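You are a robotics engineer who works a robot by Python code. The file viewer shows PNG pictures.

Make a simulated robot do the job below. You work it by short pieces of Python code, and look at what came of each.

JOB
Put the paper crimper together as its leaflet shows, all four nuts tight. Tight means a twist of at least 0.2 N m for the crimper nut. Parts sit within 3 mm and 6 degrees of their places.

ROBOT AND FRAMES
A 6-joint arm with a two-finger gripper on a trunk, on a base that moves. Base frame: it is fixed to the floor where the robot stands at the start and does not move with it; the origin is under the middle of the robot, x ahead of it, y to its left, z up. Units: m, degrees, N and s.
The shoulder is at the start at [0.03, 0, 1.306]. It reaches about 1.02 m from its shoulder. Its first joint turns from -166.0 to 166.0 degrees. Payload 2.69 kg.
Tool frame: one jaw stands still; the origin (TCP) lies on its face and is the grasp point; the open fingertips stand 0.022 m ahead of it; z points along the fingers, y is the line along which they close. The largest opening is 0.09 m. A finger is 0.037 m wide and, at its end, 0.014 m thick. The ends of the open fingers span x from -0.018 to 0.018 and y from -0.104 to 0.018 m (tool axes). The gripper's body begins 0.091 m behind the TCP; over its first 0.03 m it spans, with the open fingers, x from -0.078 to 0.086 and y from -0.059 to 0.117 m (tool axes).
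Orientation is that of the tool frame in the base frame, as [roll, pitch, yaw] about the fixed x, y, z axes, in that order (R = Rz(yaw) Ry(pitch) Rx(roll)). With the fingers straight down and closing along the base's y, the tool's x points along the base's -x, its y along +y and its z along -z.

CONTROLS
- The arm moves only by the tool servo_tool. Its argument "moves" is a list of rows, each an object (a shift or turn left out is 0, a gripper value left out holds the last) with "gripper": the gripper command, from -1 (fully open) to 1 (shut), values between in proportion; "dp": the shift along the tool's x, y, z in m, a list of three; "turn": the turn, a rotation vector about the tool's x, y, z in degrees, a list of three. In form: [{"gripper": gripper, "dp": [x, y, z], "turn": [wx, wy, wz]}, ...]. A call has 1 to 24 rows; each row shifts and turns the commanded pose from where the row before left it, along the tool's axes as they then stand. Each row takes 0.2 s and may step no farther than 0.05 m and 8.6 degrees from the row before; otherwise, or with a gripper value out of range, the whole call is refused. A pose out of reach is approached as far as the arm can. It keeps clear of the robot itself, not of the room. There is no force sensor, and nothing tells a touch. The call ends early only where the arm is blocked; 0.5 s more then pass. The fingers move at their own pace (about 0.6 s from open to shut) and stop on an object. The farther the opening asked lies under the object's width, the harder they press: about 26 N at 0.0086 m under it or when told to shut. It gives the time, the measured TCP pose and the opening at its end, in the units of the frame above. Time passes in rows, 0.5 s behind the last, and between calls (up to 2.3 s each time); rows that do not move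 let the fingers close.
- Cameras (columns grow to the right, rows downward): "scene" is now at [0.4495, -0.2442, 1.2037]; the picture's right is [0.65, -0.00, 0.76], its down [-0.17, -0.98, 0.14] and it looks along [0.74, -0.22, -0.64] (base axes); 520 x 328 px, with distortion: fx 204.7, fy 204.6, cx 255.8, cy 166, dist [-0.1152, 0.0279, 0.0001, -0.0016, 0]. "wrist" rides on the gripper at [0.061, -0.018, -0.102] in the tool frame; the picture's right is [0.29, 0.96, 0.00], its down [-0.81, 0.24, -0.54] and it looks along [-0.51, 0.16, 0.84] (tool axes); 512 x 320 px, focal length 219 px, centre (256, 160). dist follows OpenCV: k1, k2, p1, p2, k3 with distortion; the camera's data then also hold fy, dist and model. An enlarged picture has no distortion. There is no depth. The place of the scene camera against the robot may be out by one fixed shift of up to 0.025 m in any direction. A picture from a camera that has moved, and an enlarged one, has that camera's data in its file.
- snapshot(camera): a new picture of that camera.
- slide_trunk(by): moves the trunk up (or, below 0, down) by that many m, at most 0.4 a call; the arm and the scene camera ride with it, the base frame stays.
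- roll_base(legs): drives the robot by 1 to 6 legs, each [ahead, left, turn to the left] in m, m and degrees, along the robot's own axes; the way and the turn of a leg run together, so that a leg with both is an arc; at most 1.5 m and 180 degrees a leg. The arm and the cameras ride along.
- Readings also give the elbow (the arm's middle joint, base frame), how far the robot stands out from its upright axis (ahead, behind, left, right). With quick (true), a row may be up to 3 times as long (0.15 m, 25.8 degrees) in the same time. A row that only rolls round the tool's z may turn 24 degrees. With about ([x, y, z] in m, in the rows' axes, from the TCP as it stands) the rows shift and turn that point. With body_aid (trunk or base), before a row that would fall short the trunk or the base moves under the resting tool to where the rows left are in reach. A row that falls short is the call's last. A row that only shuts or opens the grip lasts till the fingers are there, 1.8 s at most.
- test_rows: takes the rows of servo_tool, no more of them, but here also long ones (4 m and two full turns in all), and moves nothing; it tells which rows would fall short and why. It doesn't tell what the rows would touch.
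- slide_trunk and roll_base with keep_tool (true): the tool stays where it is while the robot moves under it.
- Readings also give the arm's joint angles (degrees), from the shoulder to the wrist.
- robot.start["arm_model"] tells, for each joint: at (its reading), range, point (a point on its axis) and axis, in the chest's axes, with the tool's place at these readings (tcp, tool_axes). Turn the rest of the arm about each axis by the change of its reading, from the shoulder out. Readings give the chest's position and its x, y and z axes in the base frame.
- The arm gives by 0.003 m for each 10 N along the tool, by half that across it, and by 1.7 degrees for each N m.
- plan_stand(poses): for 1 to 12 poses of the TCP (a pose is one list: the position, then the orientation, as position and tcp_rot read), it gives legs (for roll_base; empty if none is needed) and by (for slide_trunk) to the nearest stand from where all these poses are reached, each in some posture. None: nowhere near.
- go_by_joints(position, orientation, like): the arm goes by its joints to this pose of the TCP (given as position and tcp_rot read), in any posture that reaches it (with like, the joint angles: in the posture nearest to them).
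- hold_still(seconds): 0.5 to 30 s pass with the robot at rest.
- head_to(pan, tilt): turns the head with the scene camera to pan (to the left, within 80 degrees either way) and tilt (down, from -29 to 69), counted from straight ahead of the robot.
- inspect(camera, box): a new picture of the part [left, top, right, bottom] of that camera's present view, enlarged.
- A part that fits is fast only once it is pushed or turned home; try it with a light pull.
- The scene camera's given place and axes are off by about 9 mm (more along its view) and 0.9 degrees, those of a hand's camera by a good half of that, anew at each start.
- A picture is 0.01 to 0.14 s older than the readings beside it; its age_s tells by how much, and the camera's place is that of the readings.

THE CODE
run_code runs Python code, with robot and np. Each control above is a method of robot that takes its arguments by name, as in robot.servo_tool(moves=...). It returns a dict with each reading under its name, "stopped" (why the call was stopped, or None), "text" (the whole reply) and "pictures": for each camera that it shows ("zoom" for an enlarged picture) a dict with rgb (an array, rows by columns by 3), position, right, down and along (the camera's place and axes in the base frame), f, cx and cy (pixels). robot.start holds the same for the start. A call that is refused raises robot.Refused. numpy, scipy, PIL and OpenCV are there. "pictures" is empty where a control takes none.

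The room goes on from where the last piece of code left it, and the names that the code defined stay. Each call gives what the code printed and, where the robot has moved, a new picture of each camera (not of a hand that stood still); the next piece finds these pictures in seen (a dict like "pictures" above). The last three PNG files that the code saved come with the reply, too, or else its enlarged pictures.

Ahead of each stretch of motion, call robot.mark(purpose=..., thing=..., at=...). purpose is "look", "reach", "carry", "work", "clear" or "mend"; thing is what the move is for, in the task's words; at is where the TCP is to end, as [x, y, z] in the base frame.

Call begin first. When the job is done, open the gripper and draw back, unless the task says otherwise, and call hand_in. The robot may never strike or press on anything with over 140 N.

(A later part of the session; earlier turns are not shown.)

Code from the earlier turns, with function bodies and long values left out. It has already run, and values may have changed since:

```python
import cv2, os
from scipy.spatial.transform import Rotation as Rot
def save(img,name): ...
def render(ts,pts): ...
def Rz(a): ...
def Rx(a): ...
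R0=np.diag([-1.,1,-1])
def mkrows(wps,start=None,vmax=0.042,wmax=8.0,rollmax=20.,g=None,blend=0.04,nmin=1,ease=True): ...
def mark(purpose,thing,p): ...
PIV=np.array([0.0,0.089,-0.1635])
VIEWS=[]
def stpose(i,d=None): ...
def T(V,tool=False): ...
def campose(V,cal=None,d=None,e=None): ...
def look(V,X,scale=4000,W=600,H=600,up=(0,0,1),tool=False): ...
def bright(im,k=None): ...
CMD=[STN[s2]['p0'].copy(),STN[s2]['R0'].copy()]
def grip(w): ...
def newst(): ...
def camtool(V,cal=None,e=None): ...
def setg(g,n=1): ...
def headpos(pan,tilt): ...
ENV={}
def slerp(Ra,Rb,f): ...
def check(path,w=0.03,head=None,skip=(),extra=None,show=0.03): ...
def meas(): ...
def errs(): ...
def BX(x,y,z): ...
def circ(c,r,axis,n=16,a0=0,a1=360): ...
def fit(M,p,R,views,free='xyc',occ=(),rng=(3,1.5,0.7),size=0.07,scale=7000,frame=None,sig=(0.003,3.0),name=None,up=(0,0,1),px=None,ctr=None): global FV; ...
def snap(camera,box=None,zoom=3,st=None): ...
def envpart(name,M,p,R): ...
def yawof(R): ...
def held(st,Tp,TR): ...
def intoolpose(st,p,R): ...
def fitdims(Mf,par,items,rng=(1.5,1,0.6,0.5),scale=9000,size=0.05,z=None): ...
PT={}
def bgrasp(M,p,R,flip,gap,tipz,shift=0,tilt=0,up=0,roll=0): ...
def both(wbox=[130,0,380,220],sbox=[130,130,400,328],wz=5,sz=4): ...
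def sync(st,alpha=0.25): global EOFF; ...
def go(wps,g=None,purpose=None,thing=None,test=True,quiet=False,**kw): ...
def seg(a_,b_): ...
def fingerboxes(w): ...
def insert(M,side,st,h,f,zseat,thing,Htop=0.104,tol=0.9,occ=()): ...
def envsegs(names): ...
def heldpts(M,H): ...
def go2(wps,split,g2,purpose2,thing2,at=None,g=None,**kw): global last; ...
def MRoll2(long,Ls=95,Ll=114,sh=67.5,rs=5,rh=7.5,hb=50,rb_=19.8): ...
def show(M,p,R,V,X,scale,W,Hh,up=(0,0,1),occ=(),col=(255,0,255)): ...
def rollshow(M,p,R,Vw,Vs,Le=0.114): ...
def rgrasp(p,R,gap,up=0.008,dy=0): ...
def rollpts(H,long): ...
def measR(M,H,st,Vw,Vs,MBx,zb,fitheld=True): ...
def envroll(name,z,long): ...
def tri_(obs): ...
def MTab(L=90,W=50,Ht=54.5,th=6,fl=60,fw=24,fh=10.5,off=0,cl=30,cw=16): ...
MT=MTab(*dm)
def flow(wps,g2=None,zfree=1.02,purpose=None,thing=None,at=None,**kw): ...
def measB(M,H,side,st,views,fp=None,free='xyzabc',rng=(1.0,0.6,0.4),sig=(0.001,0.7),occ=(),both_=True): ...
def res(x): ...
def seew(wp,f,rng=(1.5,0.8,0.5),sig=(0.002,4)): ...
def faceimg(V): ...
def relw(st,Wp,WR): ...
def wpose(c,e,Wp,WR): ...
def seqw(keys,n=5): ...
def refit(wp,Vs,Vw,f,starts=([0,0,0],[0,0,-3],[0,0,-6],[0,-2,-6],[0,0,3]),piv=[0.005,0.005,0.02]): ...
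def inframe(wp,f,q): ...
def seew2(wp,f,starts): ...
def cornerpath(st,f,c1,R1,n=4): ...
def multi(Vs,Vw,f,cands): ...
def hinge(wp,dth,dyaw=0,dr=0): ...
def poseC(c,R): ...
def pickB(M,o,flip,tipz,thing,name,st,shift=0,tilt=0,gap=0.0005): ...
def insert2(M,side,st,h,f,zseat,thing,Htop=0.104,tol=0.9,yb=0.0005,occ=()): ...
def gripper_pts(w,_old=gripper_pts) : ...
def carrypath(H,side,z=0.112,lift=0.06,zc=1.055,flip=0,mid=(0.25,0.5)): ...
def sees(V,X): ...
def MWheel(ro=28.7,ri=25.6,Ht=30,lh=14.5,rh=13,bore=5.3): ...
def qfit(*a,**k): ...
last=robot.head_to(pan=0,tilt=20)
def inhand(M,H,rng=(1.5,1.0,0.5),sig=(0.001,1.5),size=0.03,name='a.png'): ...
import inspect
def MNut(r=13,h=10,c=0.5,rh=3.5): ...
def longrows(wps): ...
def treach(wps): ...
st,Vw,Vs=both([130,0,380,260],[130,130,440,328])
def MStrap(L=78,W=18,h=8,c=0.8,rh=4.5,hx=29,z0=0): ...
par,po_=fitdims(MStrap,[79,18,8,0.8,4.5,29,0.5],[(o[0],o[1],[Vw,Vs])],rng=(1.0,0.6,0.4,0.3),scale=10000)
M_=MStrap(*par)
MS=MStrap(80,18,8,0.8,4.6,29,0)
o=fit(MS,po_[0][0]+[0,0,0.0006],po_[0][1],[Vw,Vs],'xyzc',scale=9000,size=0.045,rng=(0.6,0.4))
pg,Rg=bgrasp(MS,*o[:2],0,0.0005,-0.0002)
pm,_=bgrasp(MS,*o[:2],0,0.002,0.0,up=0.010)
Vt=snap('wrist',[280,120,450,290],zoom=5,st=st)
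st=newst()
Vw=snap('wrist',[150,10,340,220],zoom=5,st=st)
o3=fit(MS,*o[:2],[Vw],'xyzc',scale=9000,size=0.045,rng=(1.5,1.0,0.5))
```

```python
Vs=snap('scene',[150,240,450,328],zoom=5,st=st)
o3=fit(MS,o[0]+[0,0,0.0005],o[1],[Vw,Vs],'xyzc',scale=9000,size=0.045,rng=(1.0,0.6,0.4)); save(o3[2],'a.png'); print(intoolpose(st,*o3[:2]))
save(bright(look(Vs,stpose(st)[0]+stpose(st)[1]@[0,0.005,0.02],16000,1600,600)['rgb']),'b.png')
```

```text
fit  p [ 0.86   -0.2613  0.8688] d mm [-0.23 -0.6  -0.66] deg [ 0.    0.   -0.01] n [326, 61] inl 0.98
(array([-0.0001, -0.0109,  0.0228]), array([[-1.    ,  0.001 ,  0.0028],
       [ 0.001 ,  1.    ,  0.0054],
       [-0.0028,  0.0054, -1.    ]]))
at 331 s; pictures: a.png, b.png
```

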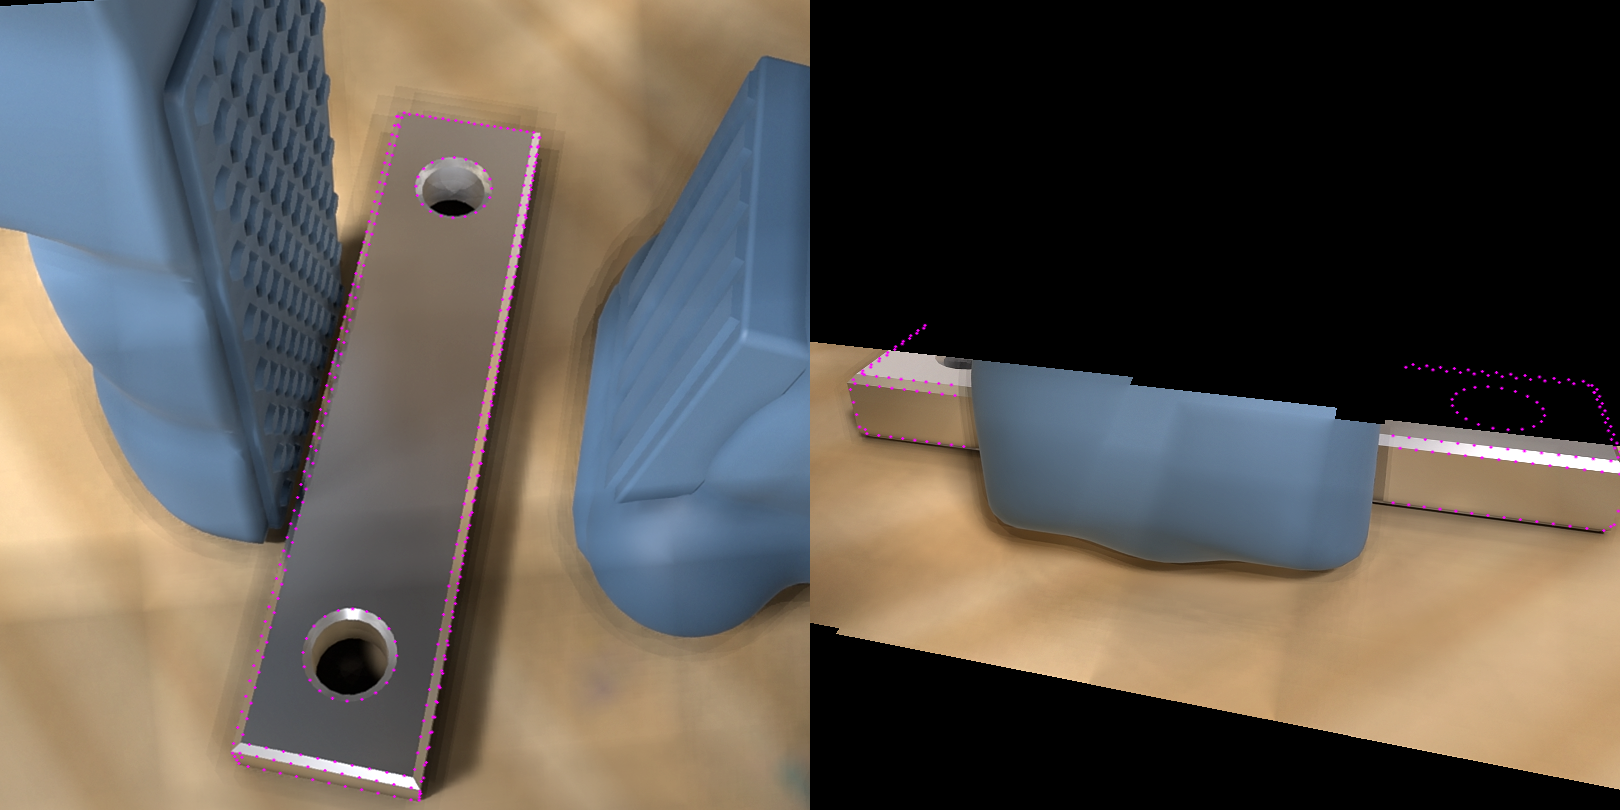

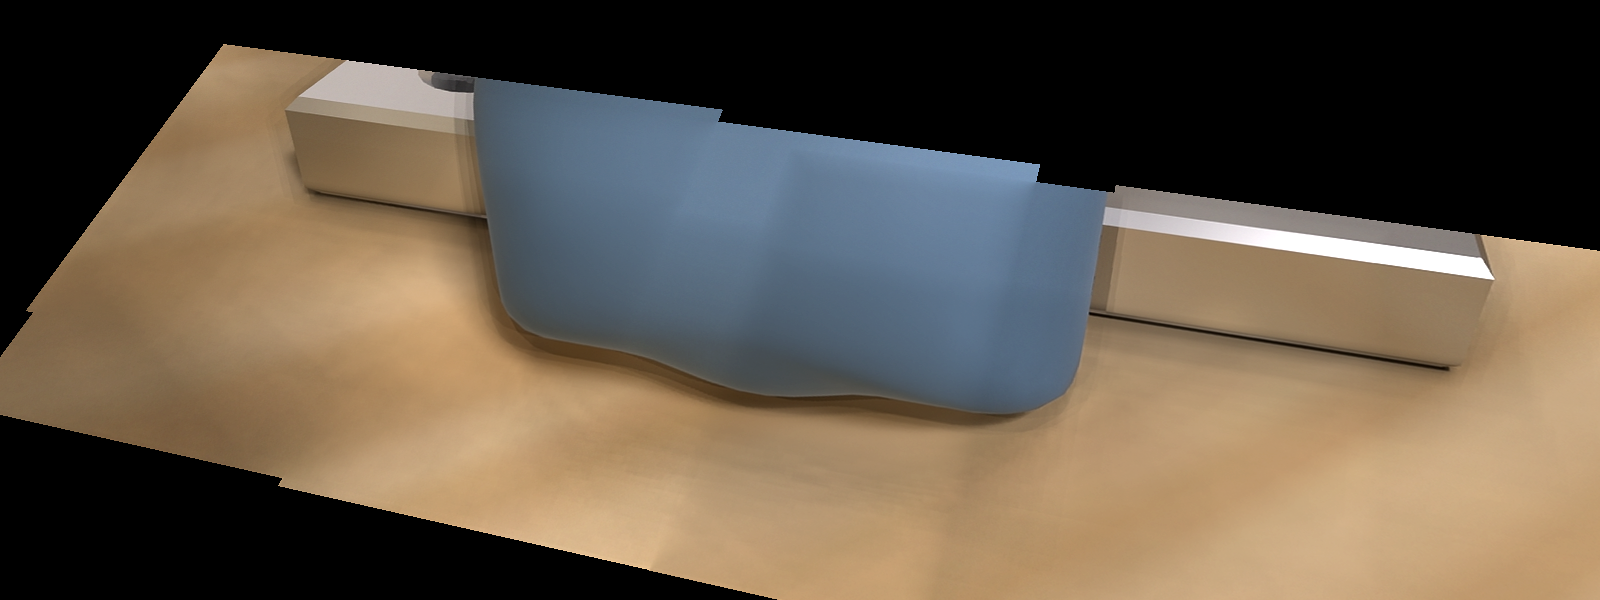

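```python
go([(CMD[0]+CMD[1]@[0,-0.0008,0.0012],CMD[1])]); errs()
setg(grip(0.0135))
H=intoolpose(st,*o3[:2]); H=(np.array([H[0][0],-0.0094,0.022]),H[1])
def inhandS(M,H,rng=(1.0,0.6,0.4),sig=(0.001,1.5),size=0.045,name='a.png',scale=9000):
    st,Vw,Vs=both([150,10,340,220],[150,200,450,328],sz=5)
    h=fit(M,*held(st,*H),[Vw,Vs],'xyzabc',scale=scale,size=size,name='held',frame=stpose(st)[1],rng=rng,sig=sig); save(h[2],name); H=intoolpose(st,*h[:2])
    print('in hand',np.round(H[0]*1000,2),np.round(Rot.from_matrix(H[1].T@R0.T).as_euler('ZYX',degrees=True),2),last['opening']); return st,H
st,H=inhandS(MS,H)
```

```text
p [ 0.8527 -0.2536  0.8898] open 0.0286 J [26.0, 23.8, 0.0, 108.7, 0.1, 47.8, -64.8] err mm [-1.4 -0.1  0.3] rot [0.16 0.27 0.18]
settled err mm [-1.2 -0.   1. ] rot [ 0.09  0.33 -0.03]
p [ 0.8527 -0.2535  0.8898] open 0.0139 J [26.0, 23.6, 0.0, 108.9, -0.1, 47.3, -64.5] err mm [-1.5  0.   0.3] rot [-0.14  0.01  0.08]
fit held p [ 0.8589 -0.2609  0.8682] d mm [ 0.39 -0.17  0.06] deg [-1.95  0.21  0.12] n [134, 74] inl 0.97
in hand [ 0.25 -9.57 22.06] [ 0.06 -0.05 -1.64] 0.0139
at 332 s; pictures: scene, wrist, a.png
```

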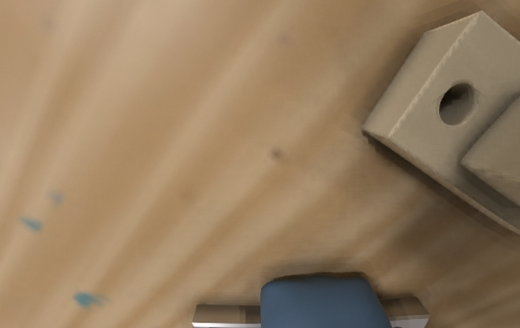

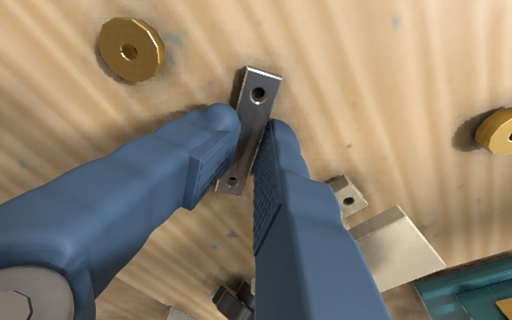

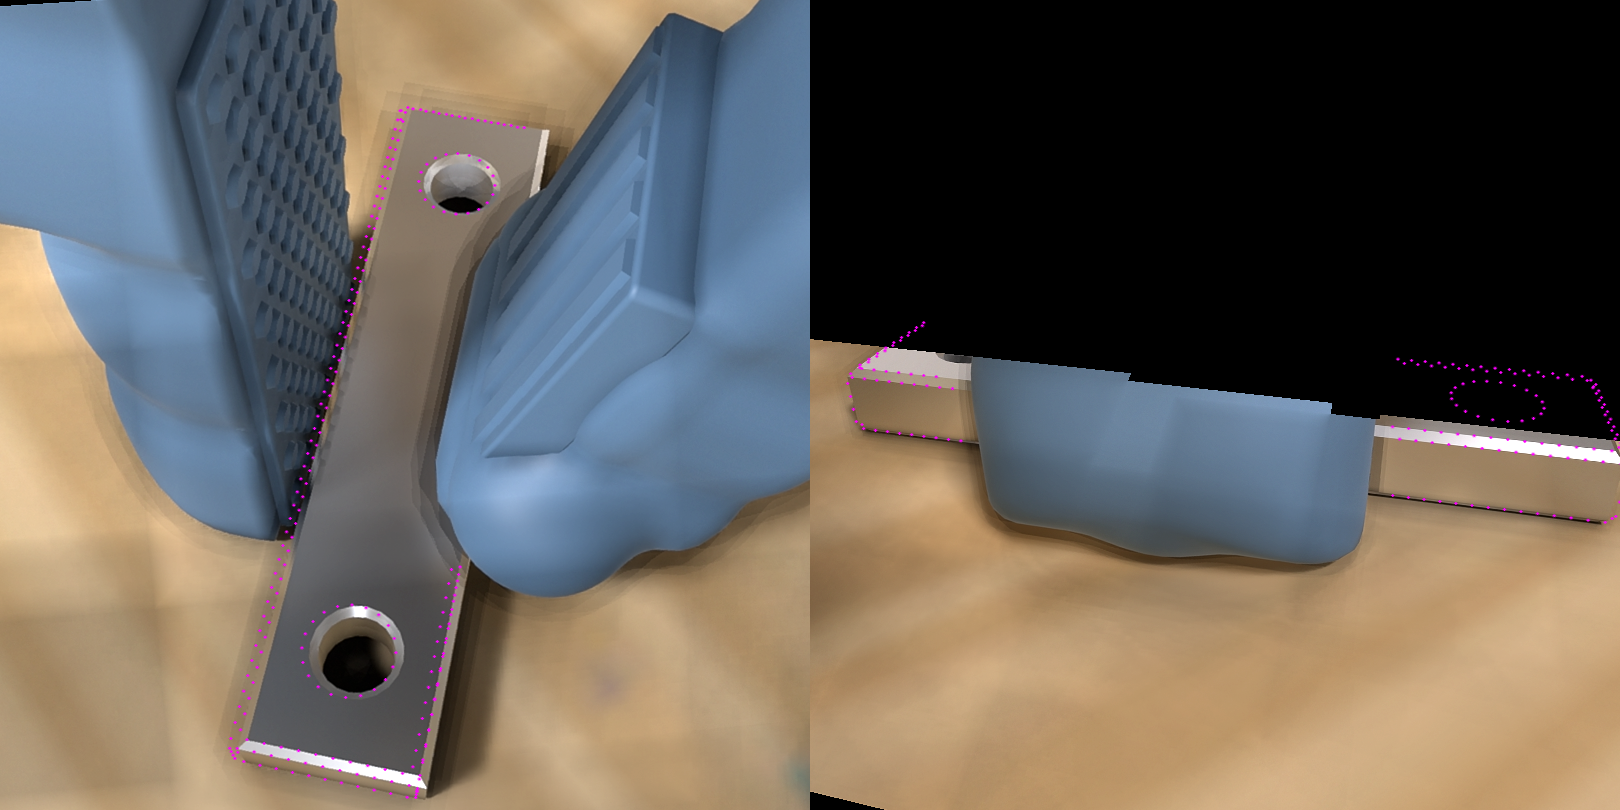

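```python
Vcl=VIEWS[-2]; print(Vcl.keys(),Vcl['w'],Vcl.get('cam'))
ws={}
for V in VIEWS:
    if V.get('cam',V.get('camera'))=='wrist' and 'w' in V: ws[round(V['w'],4)]=V
print(sorted(ws))
```

```text
dict_keys(['cam', 'ts', 'st', 'Rh', 'w']) 0.0139 wrist
[0.0, 0.0139, 0.0156, 0.0158, 0.022, 0.0222, 0.0223, 0.0224, 0.0225, 0.0226, 0.0228, 0.023, 0.0264, 0.0286, 0.0289, 0.0291, 0.0302, 0.0303, 0.0333, 0.0335, 0.0336, 0.0342, 0.0358, 0.0359, 0.036, 0.0389, 0.039, 0.0397, 0.04, 0.0449, 0.045, 0.0485, 0.0497, 0.09]
at 332 s; pictures: none, as the robot has not moved
```

```python
def sidev(V,x,y0=-0.065,y1=0.015,z0=-0.02,z1=0.035,sc=8000):
    H_=int((z1-z0)*sc); W_=int((y1-y0)*sc); U,Vv=np.meshgrid(np.arange(W_),np.arange(H_))
    im=bright(render(T(V,True),np.stack([np.full(U.shape,x),y1-U/sc,z0+Vv/sc],-1))).copy()
    for z in np.arange(np.ceil(z0/0.005)*0.005,z1,0.005):
        cv2.putText(im,'%.0f'%(z*1000),(2,int((z-z0)*sc)+4),0,0.45,(255,255,0),1)
        for y in np.arange(np.ceil(y0/0.005)*0.005,y1,0.005): cv2.drawMarker(im,(int(round((y1-y)*sc)),int(round((z-z0)*sc))),(255,255,0),0,5,1)
    for y in np.arange(np.ceil(y0/0.01)*0.01,y1,0.01): cv2.putText(im,'%.0f'%(y*1000),(int((y1-y)*sc)-10,14),0,0.45,(255,255,0),1)
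    cv2.putText(im,'%.1f'%(V['w']*1000),(W_-70,H_-10),0,0.7,(255,0,0),2)
    return im
ims=[sidev(ws[w],0.013) for w in (0.0,0.0139,0.0222,0.0286,0.036,0.045)]
save(np.vstack([np.hstack(ims[:3]),np.hstack(ims[3:])]),'a.png')
```

```text
at 332 s; pictures: a.png
```

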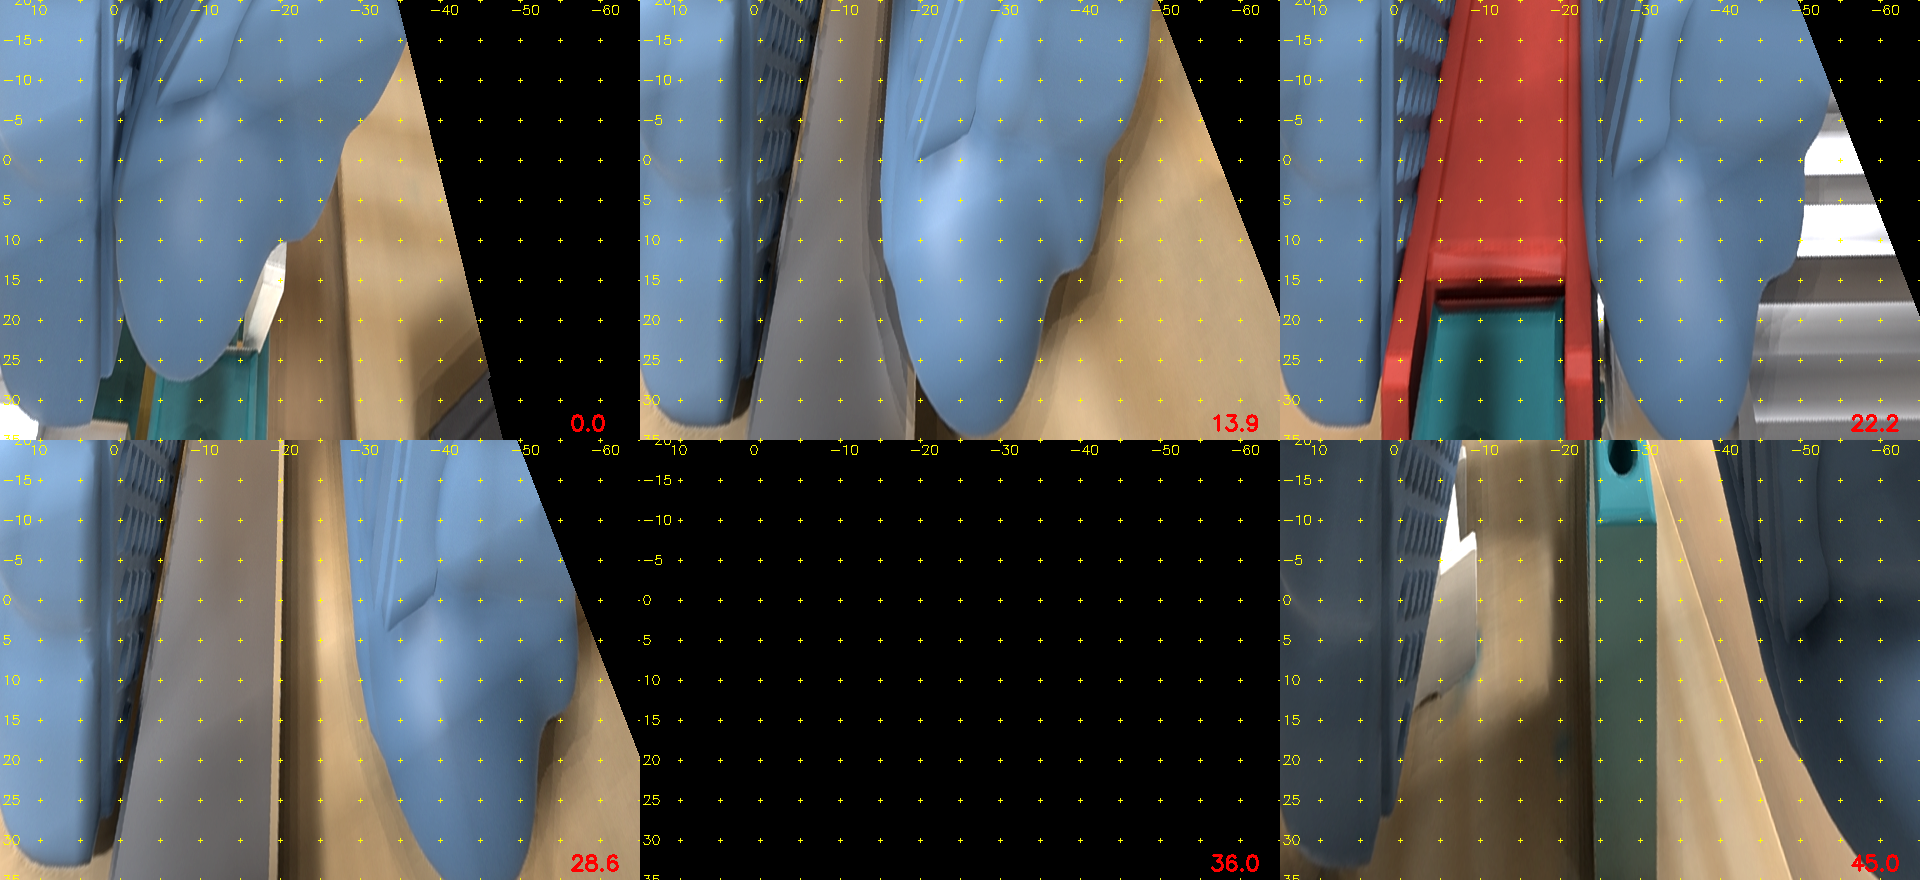

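```python
oS=fit(MS,*o3[:2],VIEWS[-2:],'xyzc',scale=9000,size=0.045,rng=(1.2,0.7,0.4)); print(intoolpose(st,*oS[:2]))
def sgrasp(M,p,R,roll,gap=0.0003,tipz=0.0,up=0.0,shift=0.0):
    Rt=R@Rx(roll)@R0
    tip=p+R@[shift,M['W']/2+0.0004+gap+0.0072*np.tan(np.radians(roll)),tipz+up]
    return tip-Rt@[0,0,0.022],Rt
pg,Rg=sgrasp(MS,*oS[:2],11,gap=0.0004,tipz=0.0)
check([(pg,Rg)],0.023,show=0.02)
sync(st); mark('mend','steel strap',pg)
setg(grip(0.0225))
go([(pg,Rg)],wmax=4,vmax=0.005); errs()
st,Vw,Vs=both([150,10,340,220],[150,200,450,328],sz=5)
o4=fit(MS,*oS[:2],[Vw,Vs],'xyzc',scale=9000,size=0.045,rng=(1.5,1.0,0.6,0.4)); save(o4[2],'a.png'); print(intoolpose(st,*o4[:2]))
```

```text
fit  p [ 0.8595 -0.2615  0.868 ] d mm [-0.44 -0.17 -0.77] deg [0.   0.   0.02] n [192, 56] inl 0.97
(array([ 0.0001, -0.0104,  0.0223]), array([[-1.    ,  0.0021,  0.0017],
       [ 0.0021,  1.    , -0.0025],
       [-0.0017, -0.0025, -1.    ]]))
J range [ 28.  30. 100.   5.  61. -70.] [ 28.  30. 100.   5.  61. -70.]
[(('mov', 'board'), -5, 0), (('fix', 'board'), 0, 0), (('fix', 'strapA:0'), 1, 0), (('mov', 'bench'), 5, 0), (('mov', 'strapA:0'), 5, 0), (('fix', 'bench'), 9, 0), (('mov', 'cradlerollA0'), 12, 0), (('mov', 'nutC:0'), 19, 0)]
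p [ 0.8524 -0.254   0.8898] open 0.0230 J [26.1, 23.6, 0.0, 108.9, 0.0, 47.4, -64.8] err mm [-0.5 -0.7 -0.5] rot [0.33 0.14 0.09]
p [ 0.857  -0.2572  0.8913] open 0.0223 J [28.3, 29.3, 0.0, 100.2, 5.0, 60.8, -69.9] err mm [ 1.9 -1.1  1.7] rot [0.23 0.19 0.17]
settled err mm [ 1.3 -0.8  1.4] rot [ 0.22  0.09 -0.01]
fit  p [ 0.8607 -0.2622  0.8692] d mm [ 1.16 -0.74  1.22] deg [0.   0.   0.01] n [305, 41] inl 0.96
(array([ 0.0001, -0.011 ,  0.02  ]), array([[-1.    ,  0.0003, -0.0013],
       [ 0.0001,  0.9809,  0.1947],
       [ 0.0014,  0.1947, -0.9809]]))
at 334 s; pictures: scene, wrist, a.png
```

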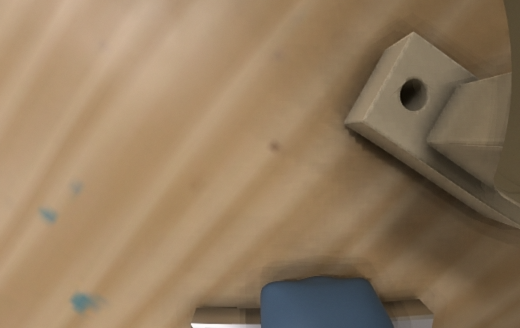

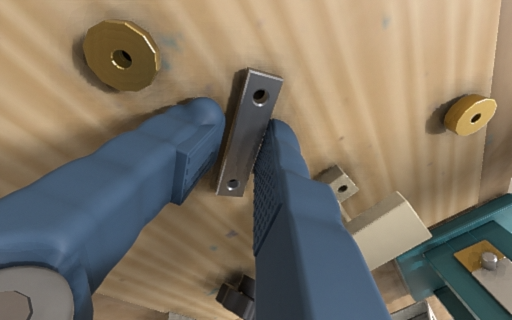

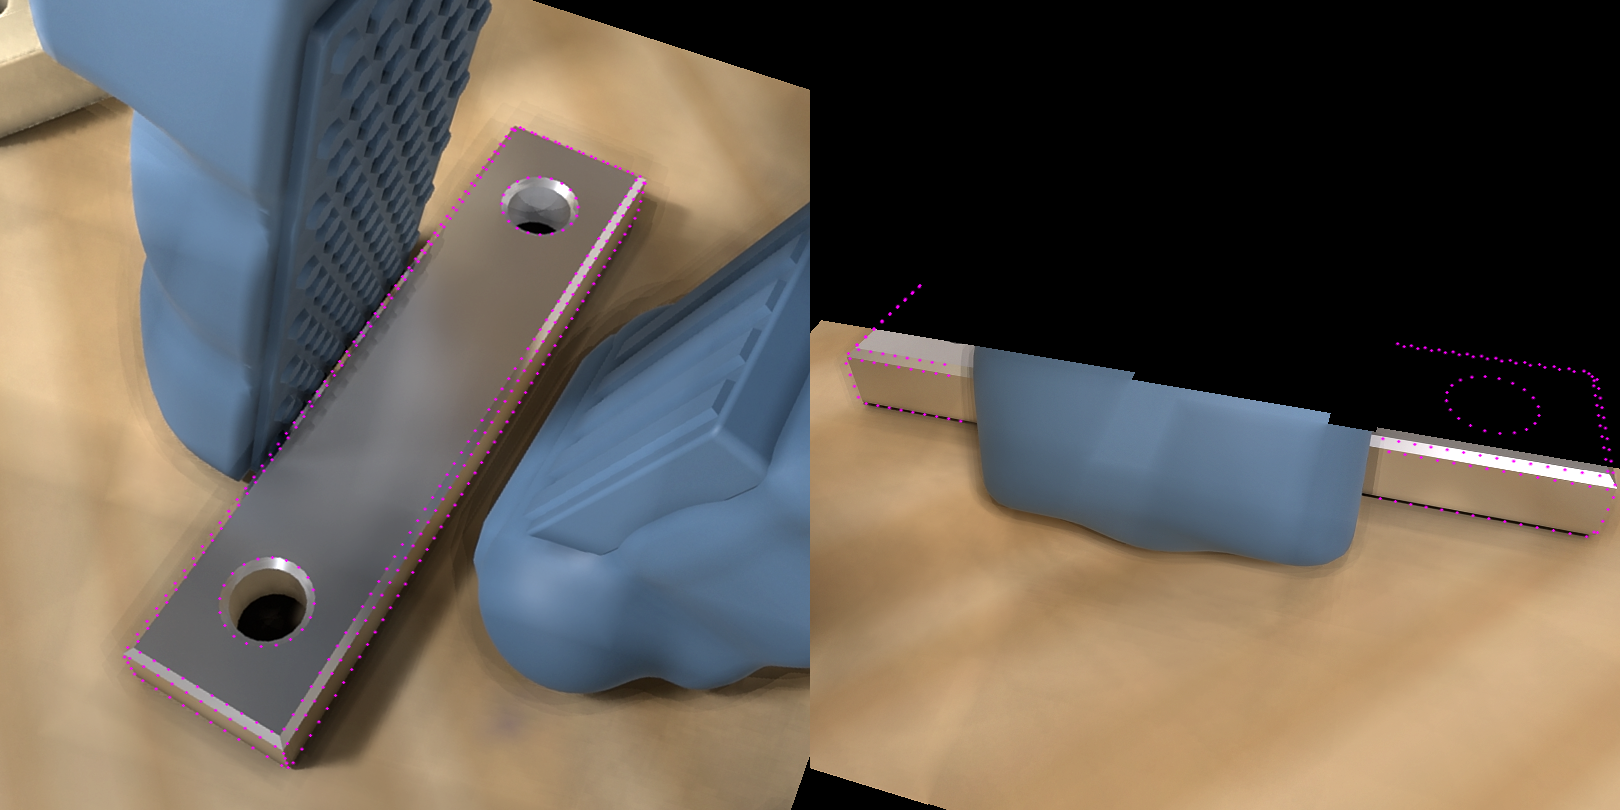

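```python
setg(grip(0.0135))
H=intoolpose(st,*o4[:2]); 
st,H=inhandS(MS,(H[0]+[0,0.0003,0],H[1]),sig=(0.001,4))
```

```text
p [ 0.8567 -0.2568  0.8916] open 0.0157 J [28.2, 29.2, 0.0, 100.3, 4.9, 60.7, -69.8] err mm [ 1.7 -0.7  2. ] rot [0.15 0.13 0.07]
fit held p [ 0.8605 -0.2619  0.869 ] d mm [-0.01  0.22  0.22] deg [-1.91 -0.05 -0.06] n [224, 77] inl 0.97
in hand [  0.09 -10.48  20.21] [-0.07 -0.02  9.31] 0.0157
at 335 s; pictures: scene, wrist, a.png
```

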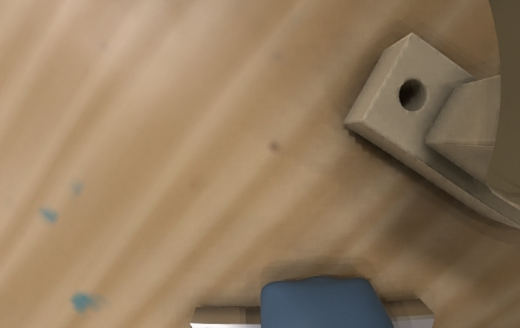

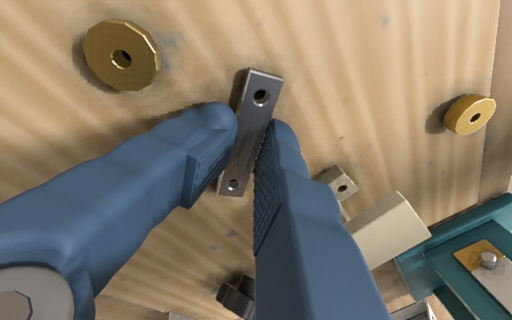

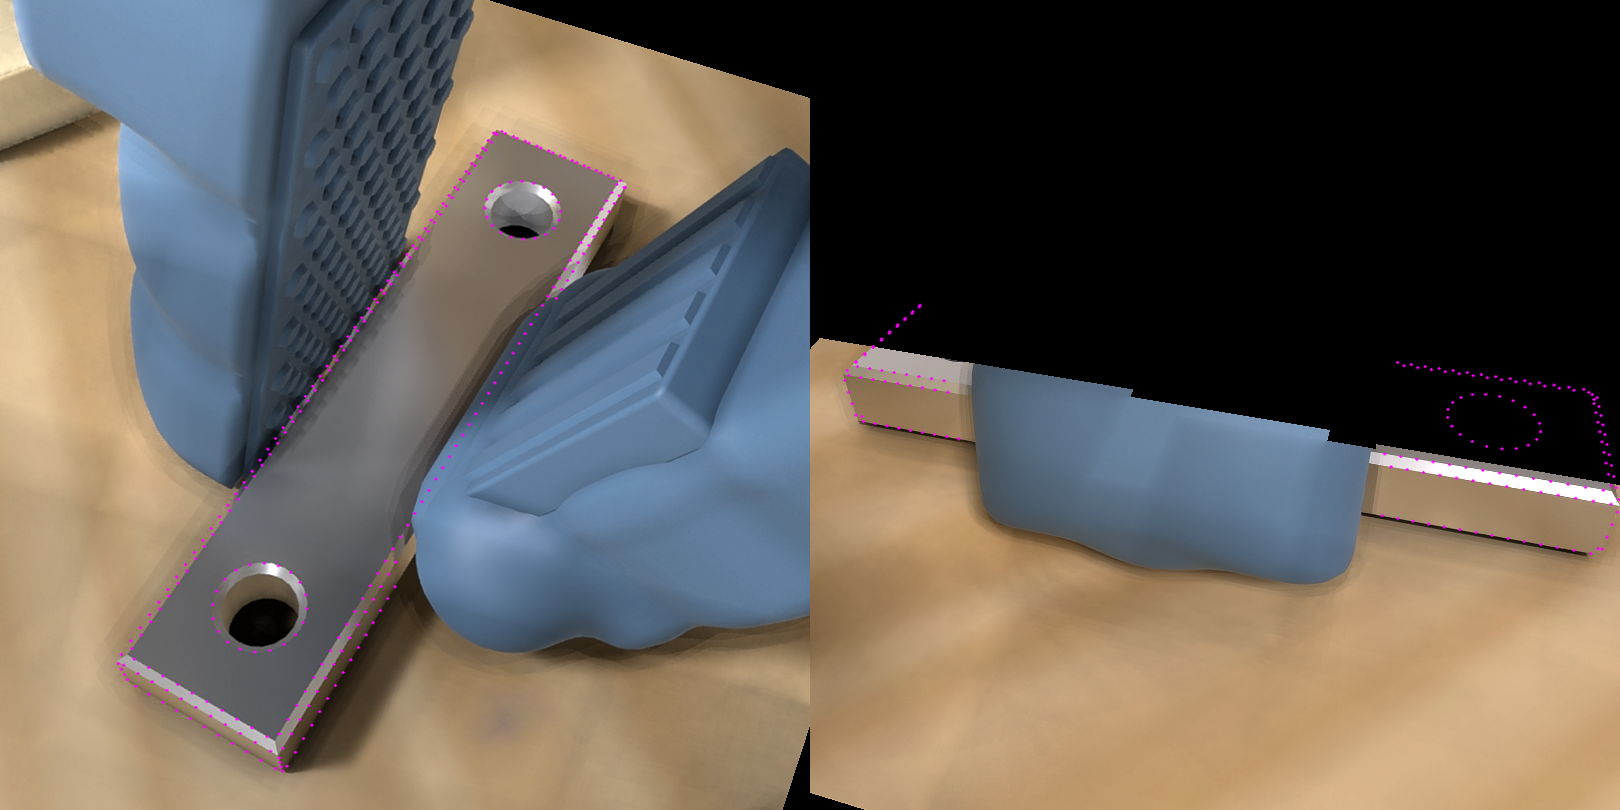

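```python
H0=H
go([(CMD[0]+[0,0,0.006],CMD[1])],purpose='carry',thing='steel strap',vmax=0.004); errs()
st,H=inhandS(MS,H,sig=(0.001,4),rng=(1.5,1.0,0.6,0.4))
r=robot.hold_still(seconds=3); last=r
st,H=inhandS(MS,H,sig=(0.001,4),name='b.png',rng=(1.5,1.0,0.6,0.4))
```

```text
p [ 0.8551 -0.2557  0.8955] open 0.0131 J [28.2, 28.9, 0.0, 100.1, 5.0, 61.3, -69.8] err mm [ 0.1  0.4 -0.1] rot [0.23 0.19 0.17]
settled err mm [ 0.5  0.1 -0.9] rot [0.1  0.1  0.07]
fit held p [ 0.8596 -0.2612  0.8724] d mm [ 0.13 -0.35  0.39] deg [-2.28  1.99  1.31] n [92, 4] inl 0.88
in hand [  0.21 -10.84  20.61] [ 0.95 -2.18  7.01] 0.0131
fit held p [ 0.8594 -0.2612  0.8724] d mm [0.06 0.37 0.12] deg [-5.52  0.07  0.19] n [78, 10] inl 0.88
in hand [  0.27 -10.47  20.72] [ 1.14 -2.26  1.48] 0.0131
at 338 s; pictures: scene, wrist, a.png, b.png
```

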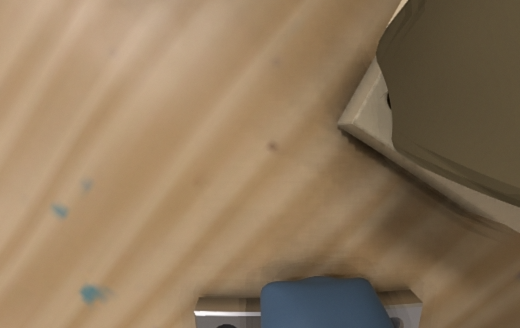

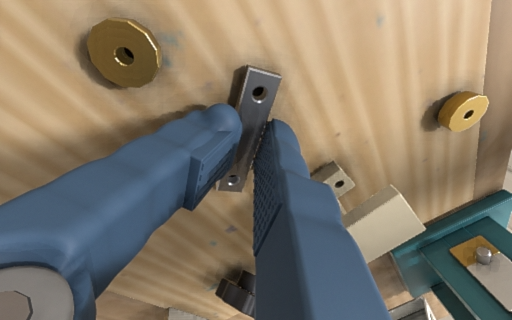

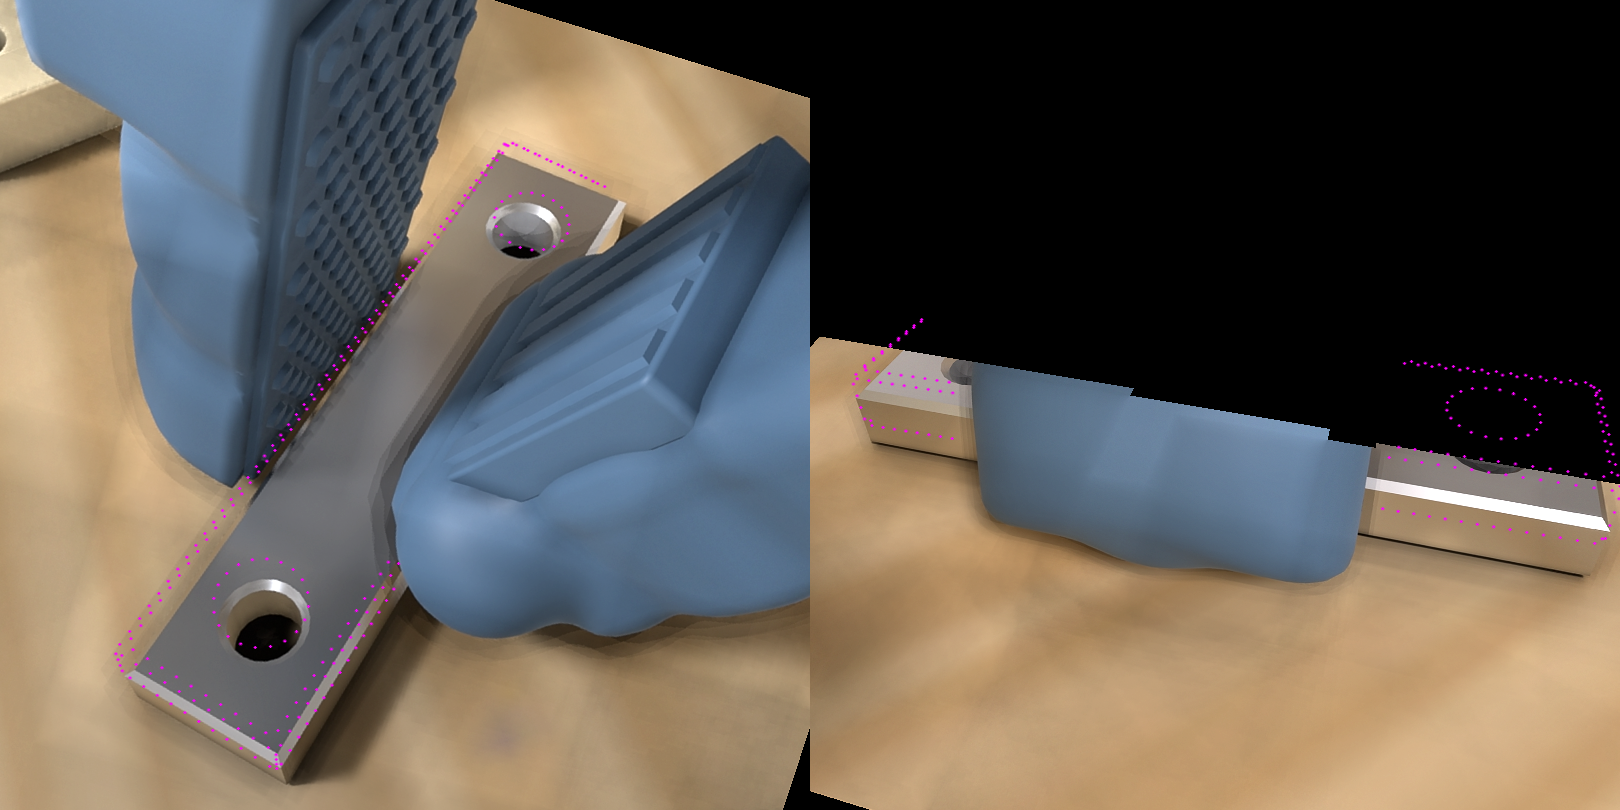

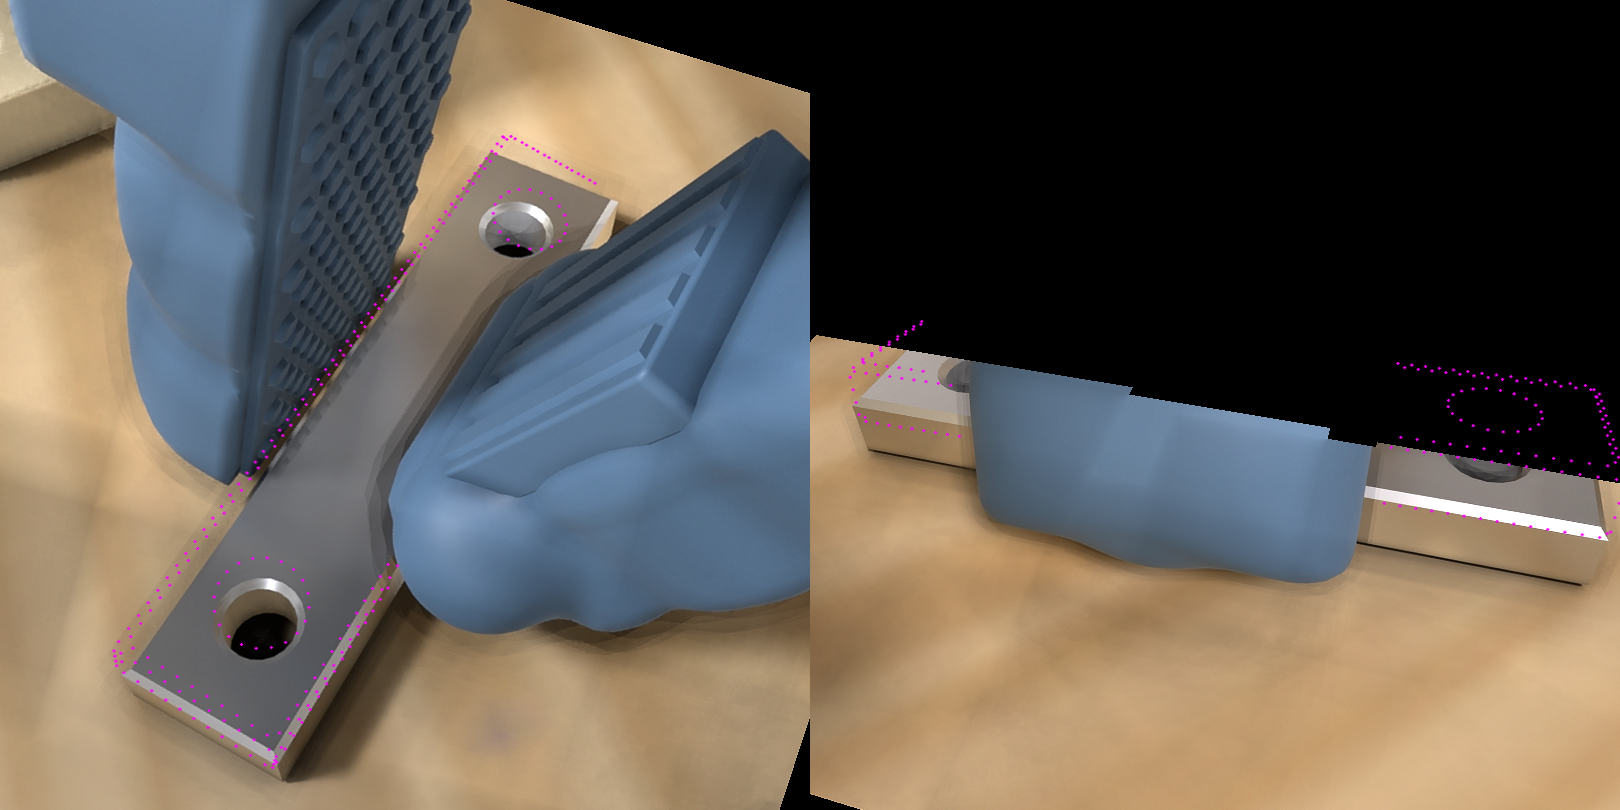

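```python
c90=[V for V in VIEWS if V['cam']=='wrist' and V.get('w',0)>0.06]
print([(V['st'],V['w'],len(V['ts'])) for V in c90][-10:], len(c90))
print(sorted(set(round(V['w'],3) for V in c90)))
best=max(c90,key=lambda V:(sidev(V,0.013,y0=-0.135,y1=-0.055,z0=-0.035,z1=0.035,sc=1000).sum(2)>0).mean())
a=sidev(best,0.013,y0=-0.135,y1=-0.055,z0=-0.035,z1=0.04,sc=10000); b=sidev(ws[0.045],0.013,y0=-0.10,y1=-0.02,z0=-0.03,z1=0.045,sc=10000)
save(np.hstack([a,b[:a.shape[0]]]) if b.shape[0]>=a.shape[0] else np.hstack([a[:b.shape[0]],b]),'a.png')
```

```text
[(0, 0.09, 20)] 1
[0.09]
at 338 s; pictures: a.png
```

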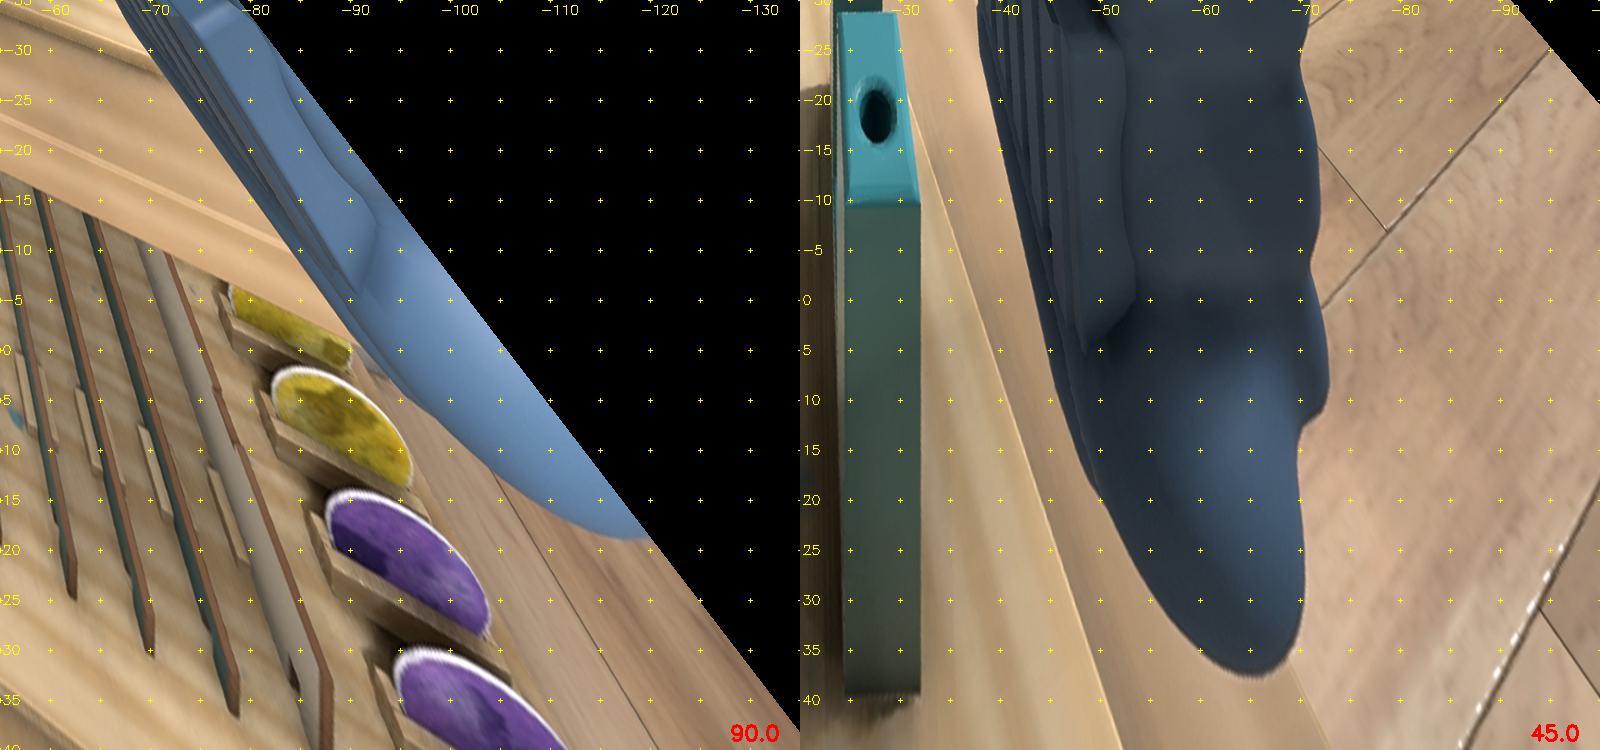

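```python
st,Vw,Vs=both([150,10,340,220],[150,200,450,328],sz=5)
oS=fit(MS,*o4[:2],[Vw,Vs],'xyzc',scale=9000,size=0.045,rng=(1.5,1.0,0.6,0.4)); print(yawof(oS[1]))
envpart('strapA',MS,*oS[:2])
Vt=snap('wrist',[300,150,450,290],zoom=5,st=st)
ot=fit(MT,*PT['table'][:2],[Vt],'xyc',scale=6000,size=0.06,rng=(3,1.5,0.8)); PT['table']=ot; envpart('table',MT,*ot[:2]); save(ot[2],'a.png')
def lgrasp(p,R,sg,roll=9.7,gap=0.0005,tipz=0.0,up=0.0):
    Rb=R@Rz(-90*sg); Rt=Rb@Rx(roll)@R0
    tip=p+Rb@[0,0.040+0.0004+gap+0.0072*np.tan(np.radians(roll)),tipz+up]
    return tip-Rt@[0,0,0.022],Rt
pg,Rg=lgrasp(*oS[:2],1,gap=0.002); c=CMD[0]
wps=[(c+[0,0,0.016],CMD[1]),(np.r_[(c[:2]+pg[:2])/2+[0.004,-0.008],c[2]+0.02],slerp(CMD[1],Rg,0.55)),(pg+[0,0,0.015],Rg)]
rows,path=mkrows(wps,start=(CMD[0],CMD[1]),blend=0.01); print(len(rows),pg)
check(path[1:],0.05,show=0.025); check(path[len(path)//2:]+[(pg,Rg)],0.09,show=0.025)
```

```text
fit  p [ 0.8595 -0.2614  0.8685] d mm [-1.19  0.84 -0.74] deg [0.   0.   0.15] n [155, 72] inl 0.92
40.386061052214
fit  p [ 0.8463 -0.1867  0.8683] d mm [ 0.78 -0.66  0.  ] deg [ 0.    0.   -0.14] n [128] inl 0.93
13 [ 0.8899 -0.2355  0.8902]
J range [ 27.  24.  99.   6.  46. -62.] [ 30.  28. 106.  13.  62.  16.]
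[(('mov', 'strapA:0'), -4, 10), (('mov', 'strapA:1'), -3, 10), (('mov', 'nutC:0'), 2, 1), (('mov', 'board'), 3, 11), (('fix', 'strapA:0'), 8, 10), (('fix', 'strapA:1'), 9, 11), (('mov', 'cradlerollA0'), 10, 0), (('mov', 'bench'), 13, 11), (('fix', 'table:0'), 14, 11), (('fix', 'board'), 15, 11), (('fix', 'bench'), 25, 11)]
J range [ 27.  24. 100.  11.  44. -27.] [ 29.  27. 107.  13.  57.  16.]
[(('mov', 'board'), -5, 7), (('fix', 'board'), 0, 7), (('mov', 'bench'), 1, 7), (('fix', 'strapA:1'), 2, 7), (('fix', 'strapA:0'), 3, 7), (('mov', 'strapA:1'), 4, 7), (('mov', 'strapA:0'), 4, 7), (('mov', 'nutC:0'), 4, 1), (('fix', 'bench'), 10, 7), (('fix', 'table:0'), 12, 7), (('fix', 'table:1'), 23, 7)]
at 338 s; pictures: a.png
```

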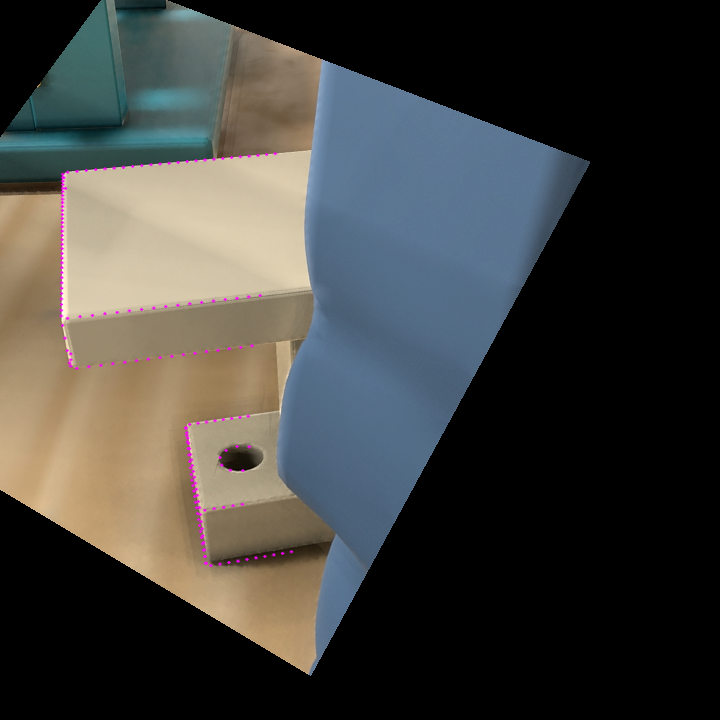

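```python
sync(st)
pg,Rg=lgrasp(*oS[:2],1,roll=9.5,gap=0.002); c=CMD[0].copy()
wps=[(c+[0,0,0.02],CMD[1]),(np.r_[(c[:2]+pg[:2])/2+[0.004,-0.008],c[2]+0.026],slerp(CMD[1],Rg,0.55)),(pg+[0,0,0.016],Rg)]
flow(wps,g2=-1,zfree=c[2]+0.012,purpose='mend',thing='steel strap',at=pg,blend=0.01); errs()
st,Vw,Vs=both([0,0,340,240],[150,200,450,328],wz=4,sz=5)
o5=fit(MS,*oS[:2],[Vw,Vs],'xyzc',scale=8000,size=0.055,rng=(2.5,1.5,1.0,0.6,0.4)); save(o5[2],'a.png'); print(intoolpose(st,*o5[:2]))
```

```text
p [ 0.8897 -0.2361  0.9063] open 0.0896 J [26.5, 23.7, 0.0, 106.5, 12.1, 46.4, 16.6] err mm [-0.3 -0.6  0.1] rot [0.22 0.05 0.01]
settled err mm [ 0.2 -0.2 -0.3] rot [ 0.1   0.16 -0.18]
fit  p [ 0.8587 -0.2611  0.8682] d mm [-0.78  0.32 -0.3 ] deg [ 0.    0.   -0.32] n [289] inl 0.89
(array([ 0.0008, -0.046 ,  0.0306]), array([[-0.0023,  1.    ,  0.0031],
       [ 0.9865,  0.0018,  0.164 ],
       [ 0.164 ,  0.0034, -0.9864]]))
at 342 s; pictures: scene, wrist, a.png
```

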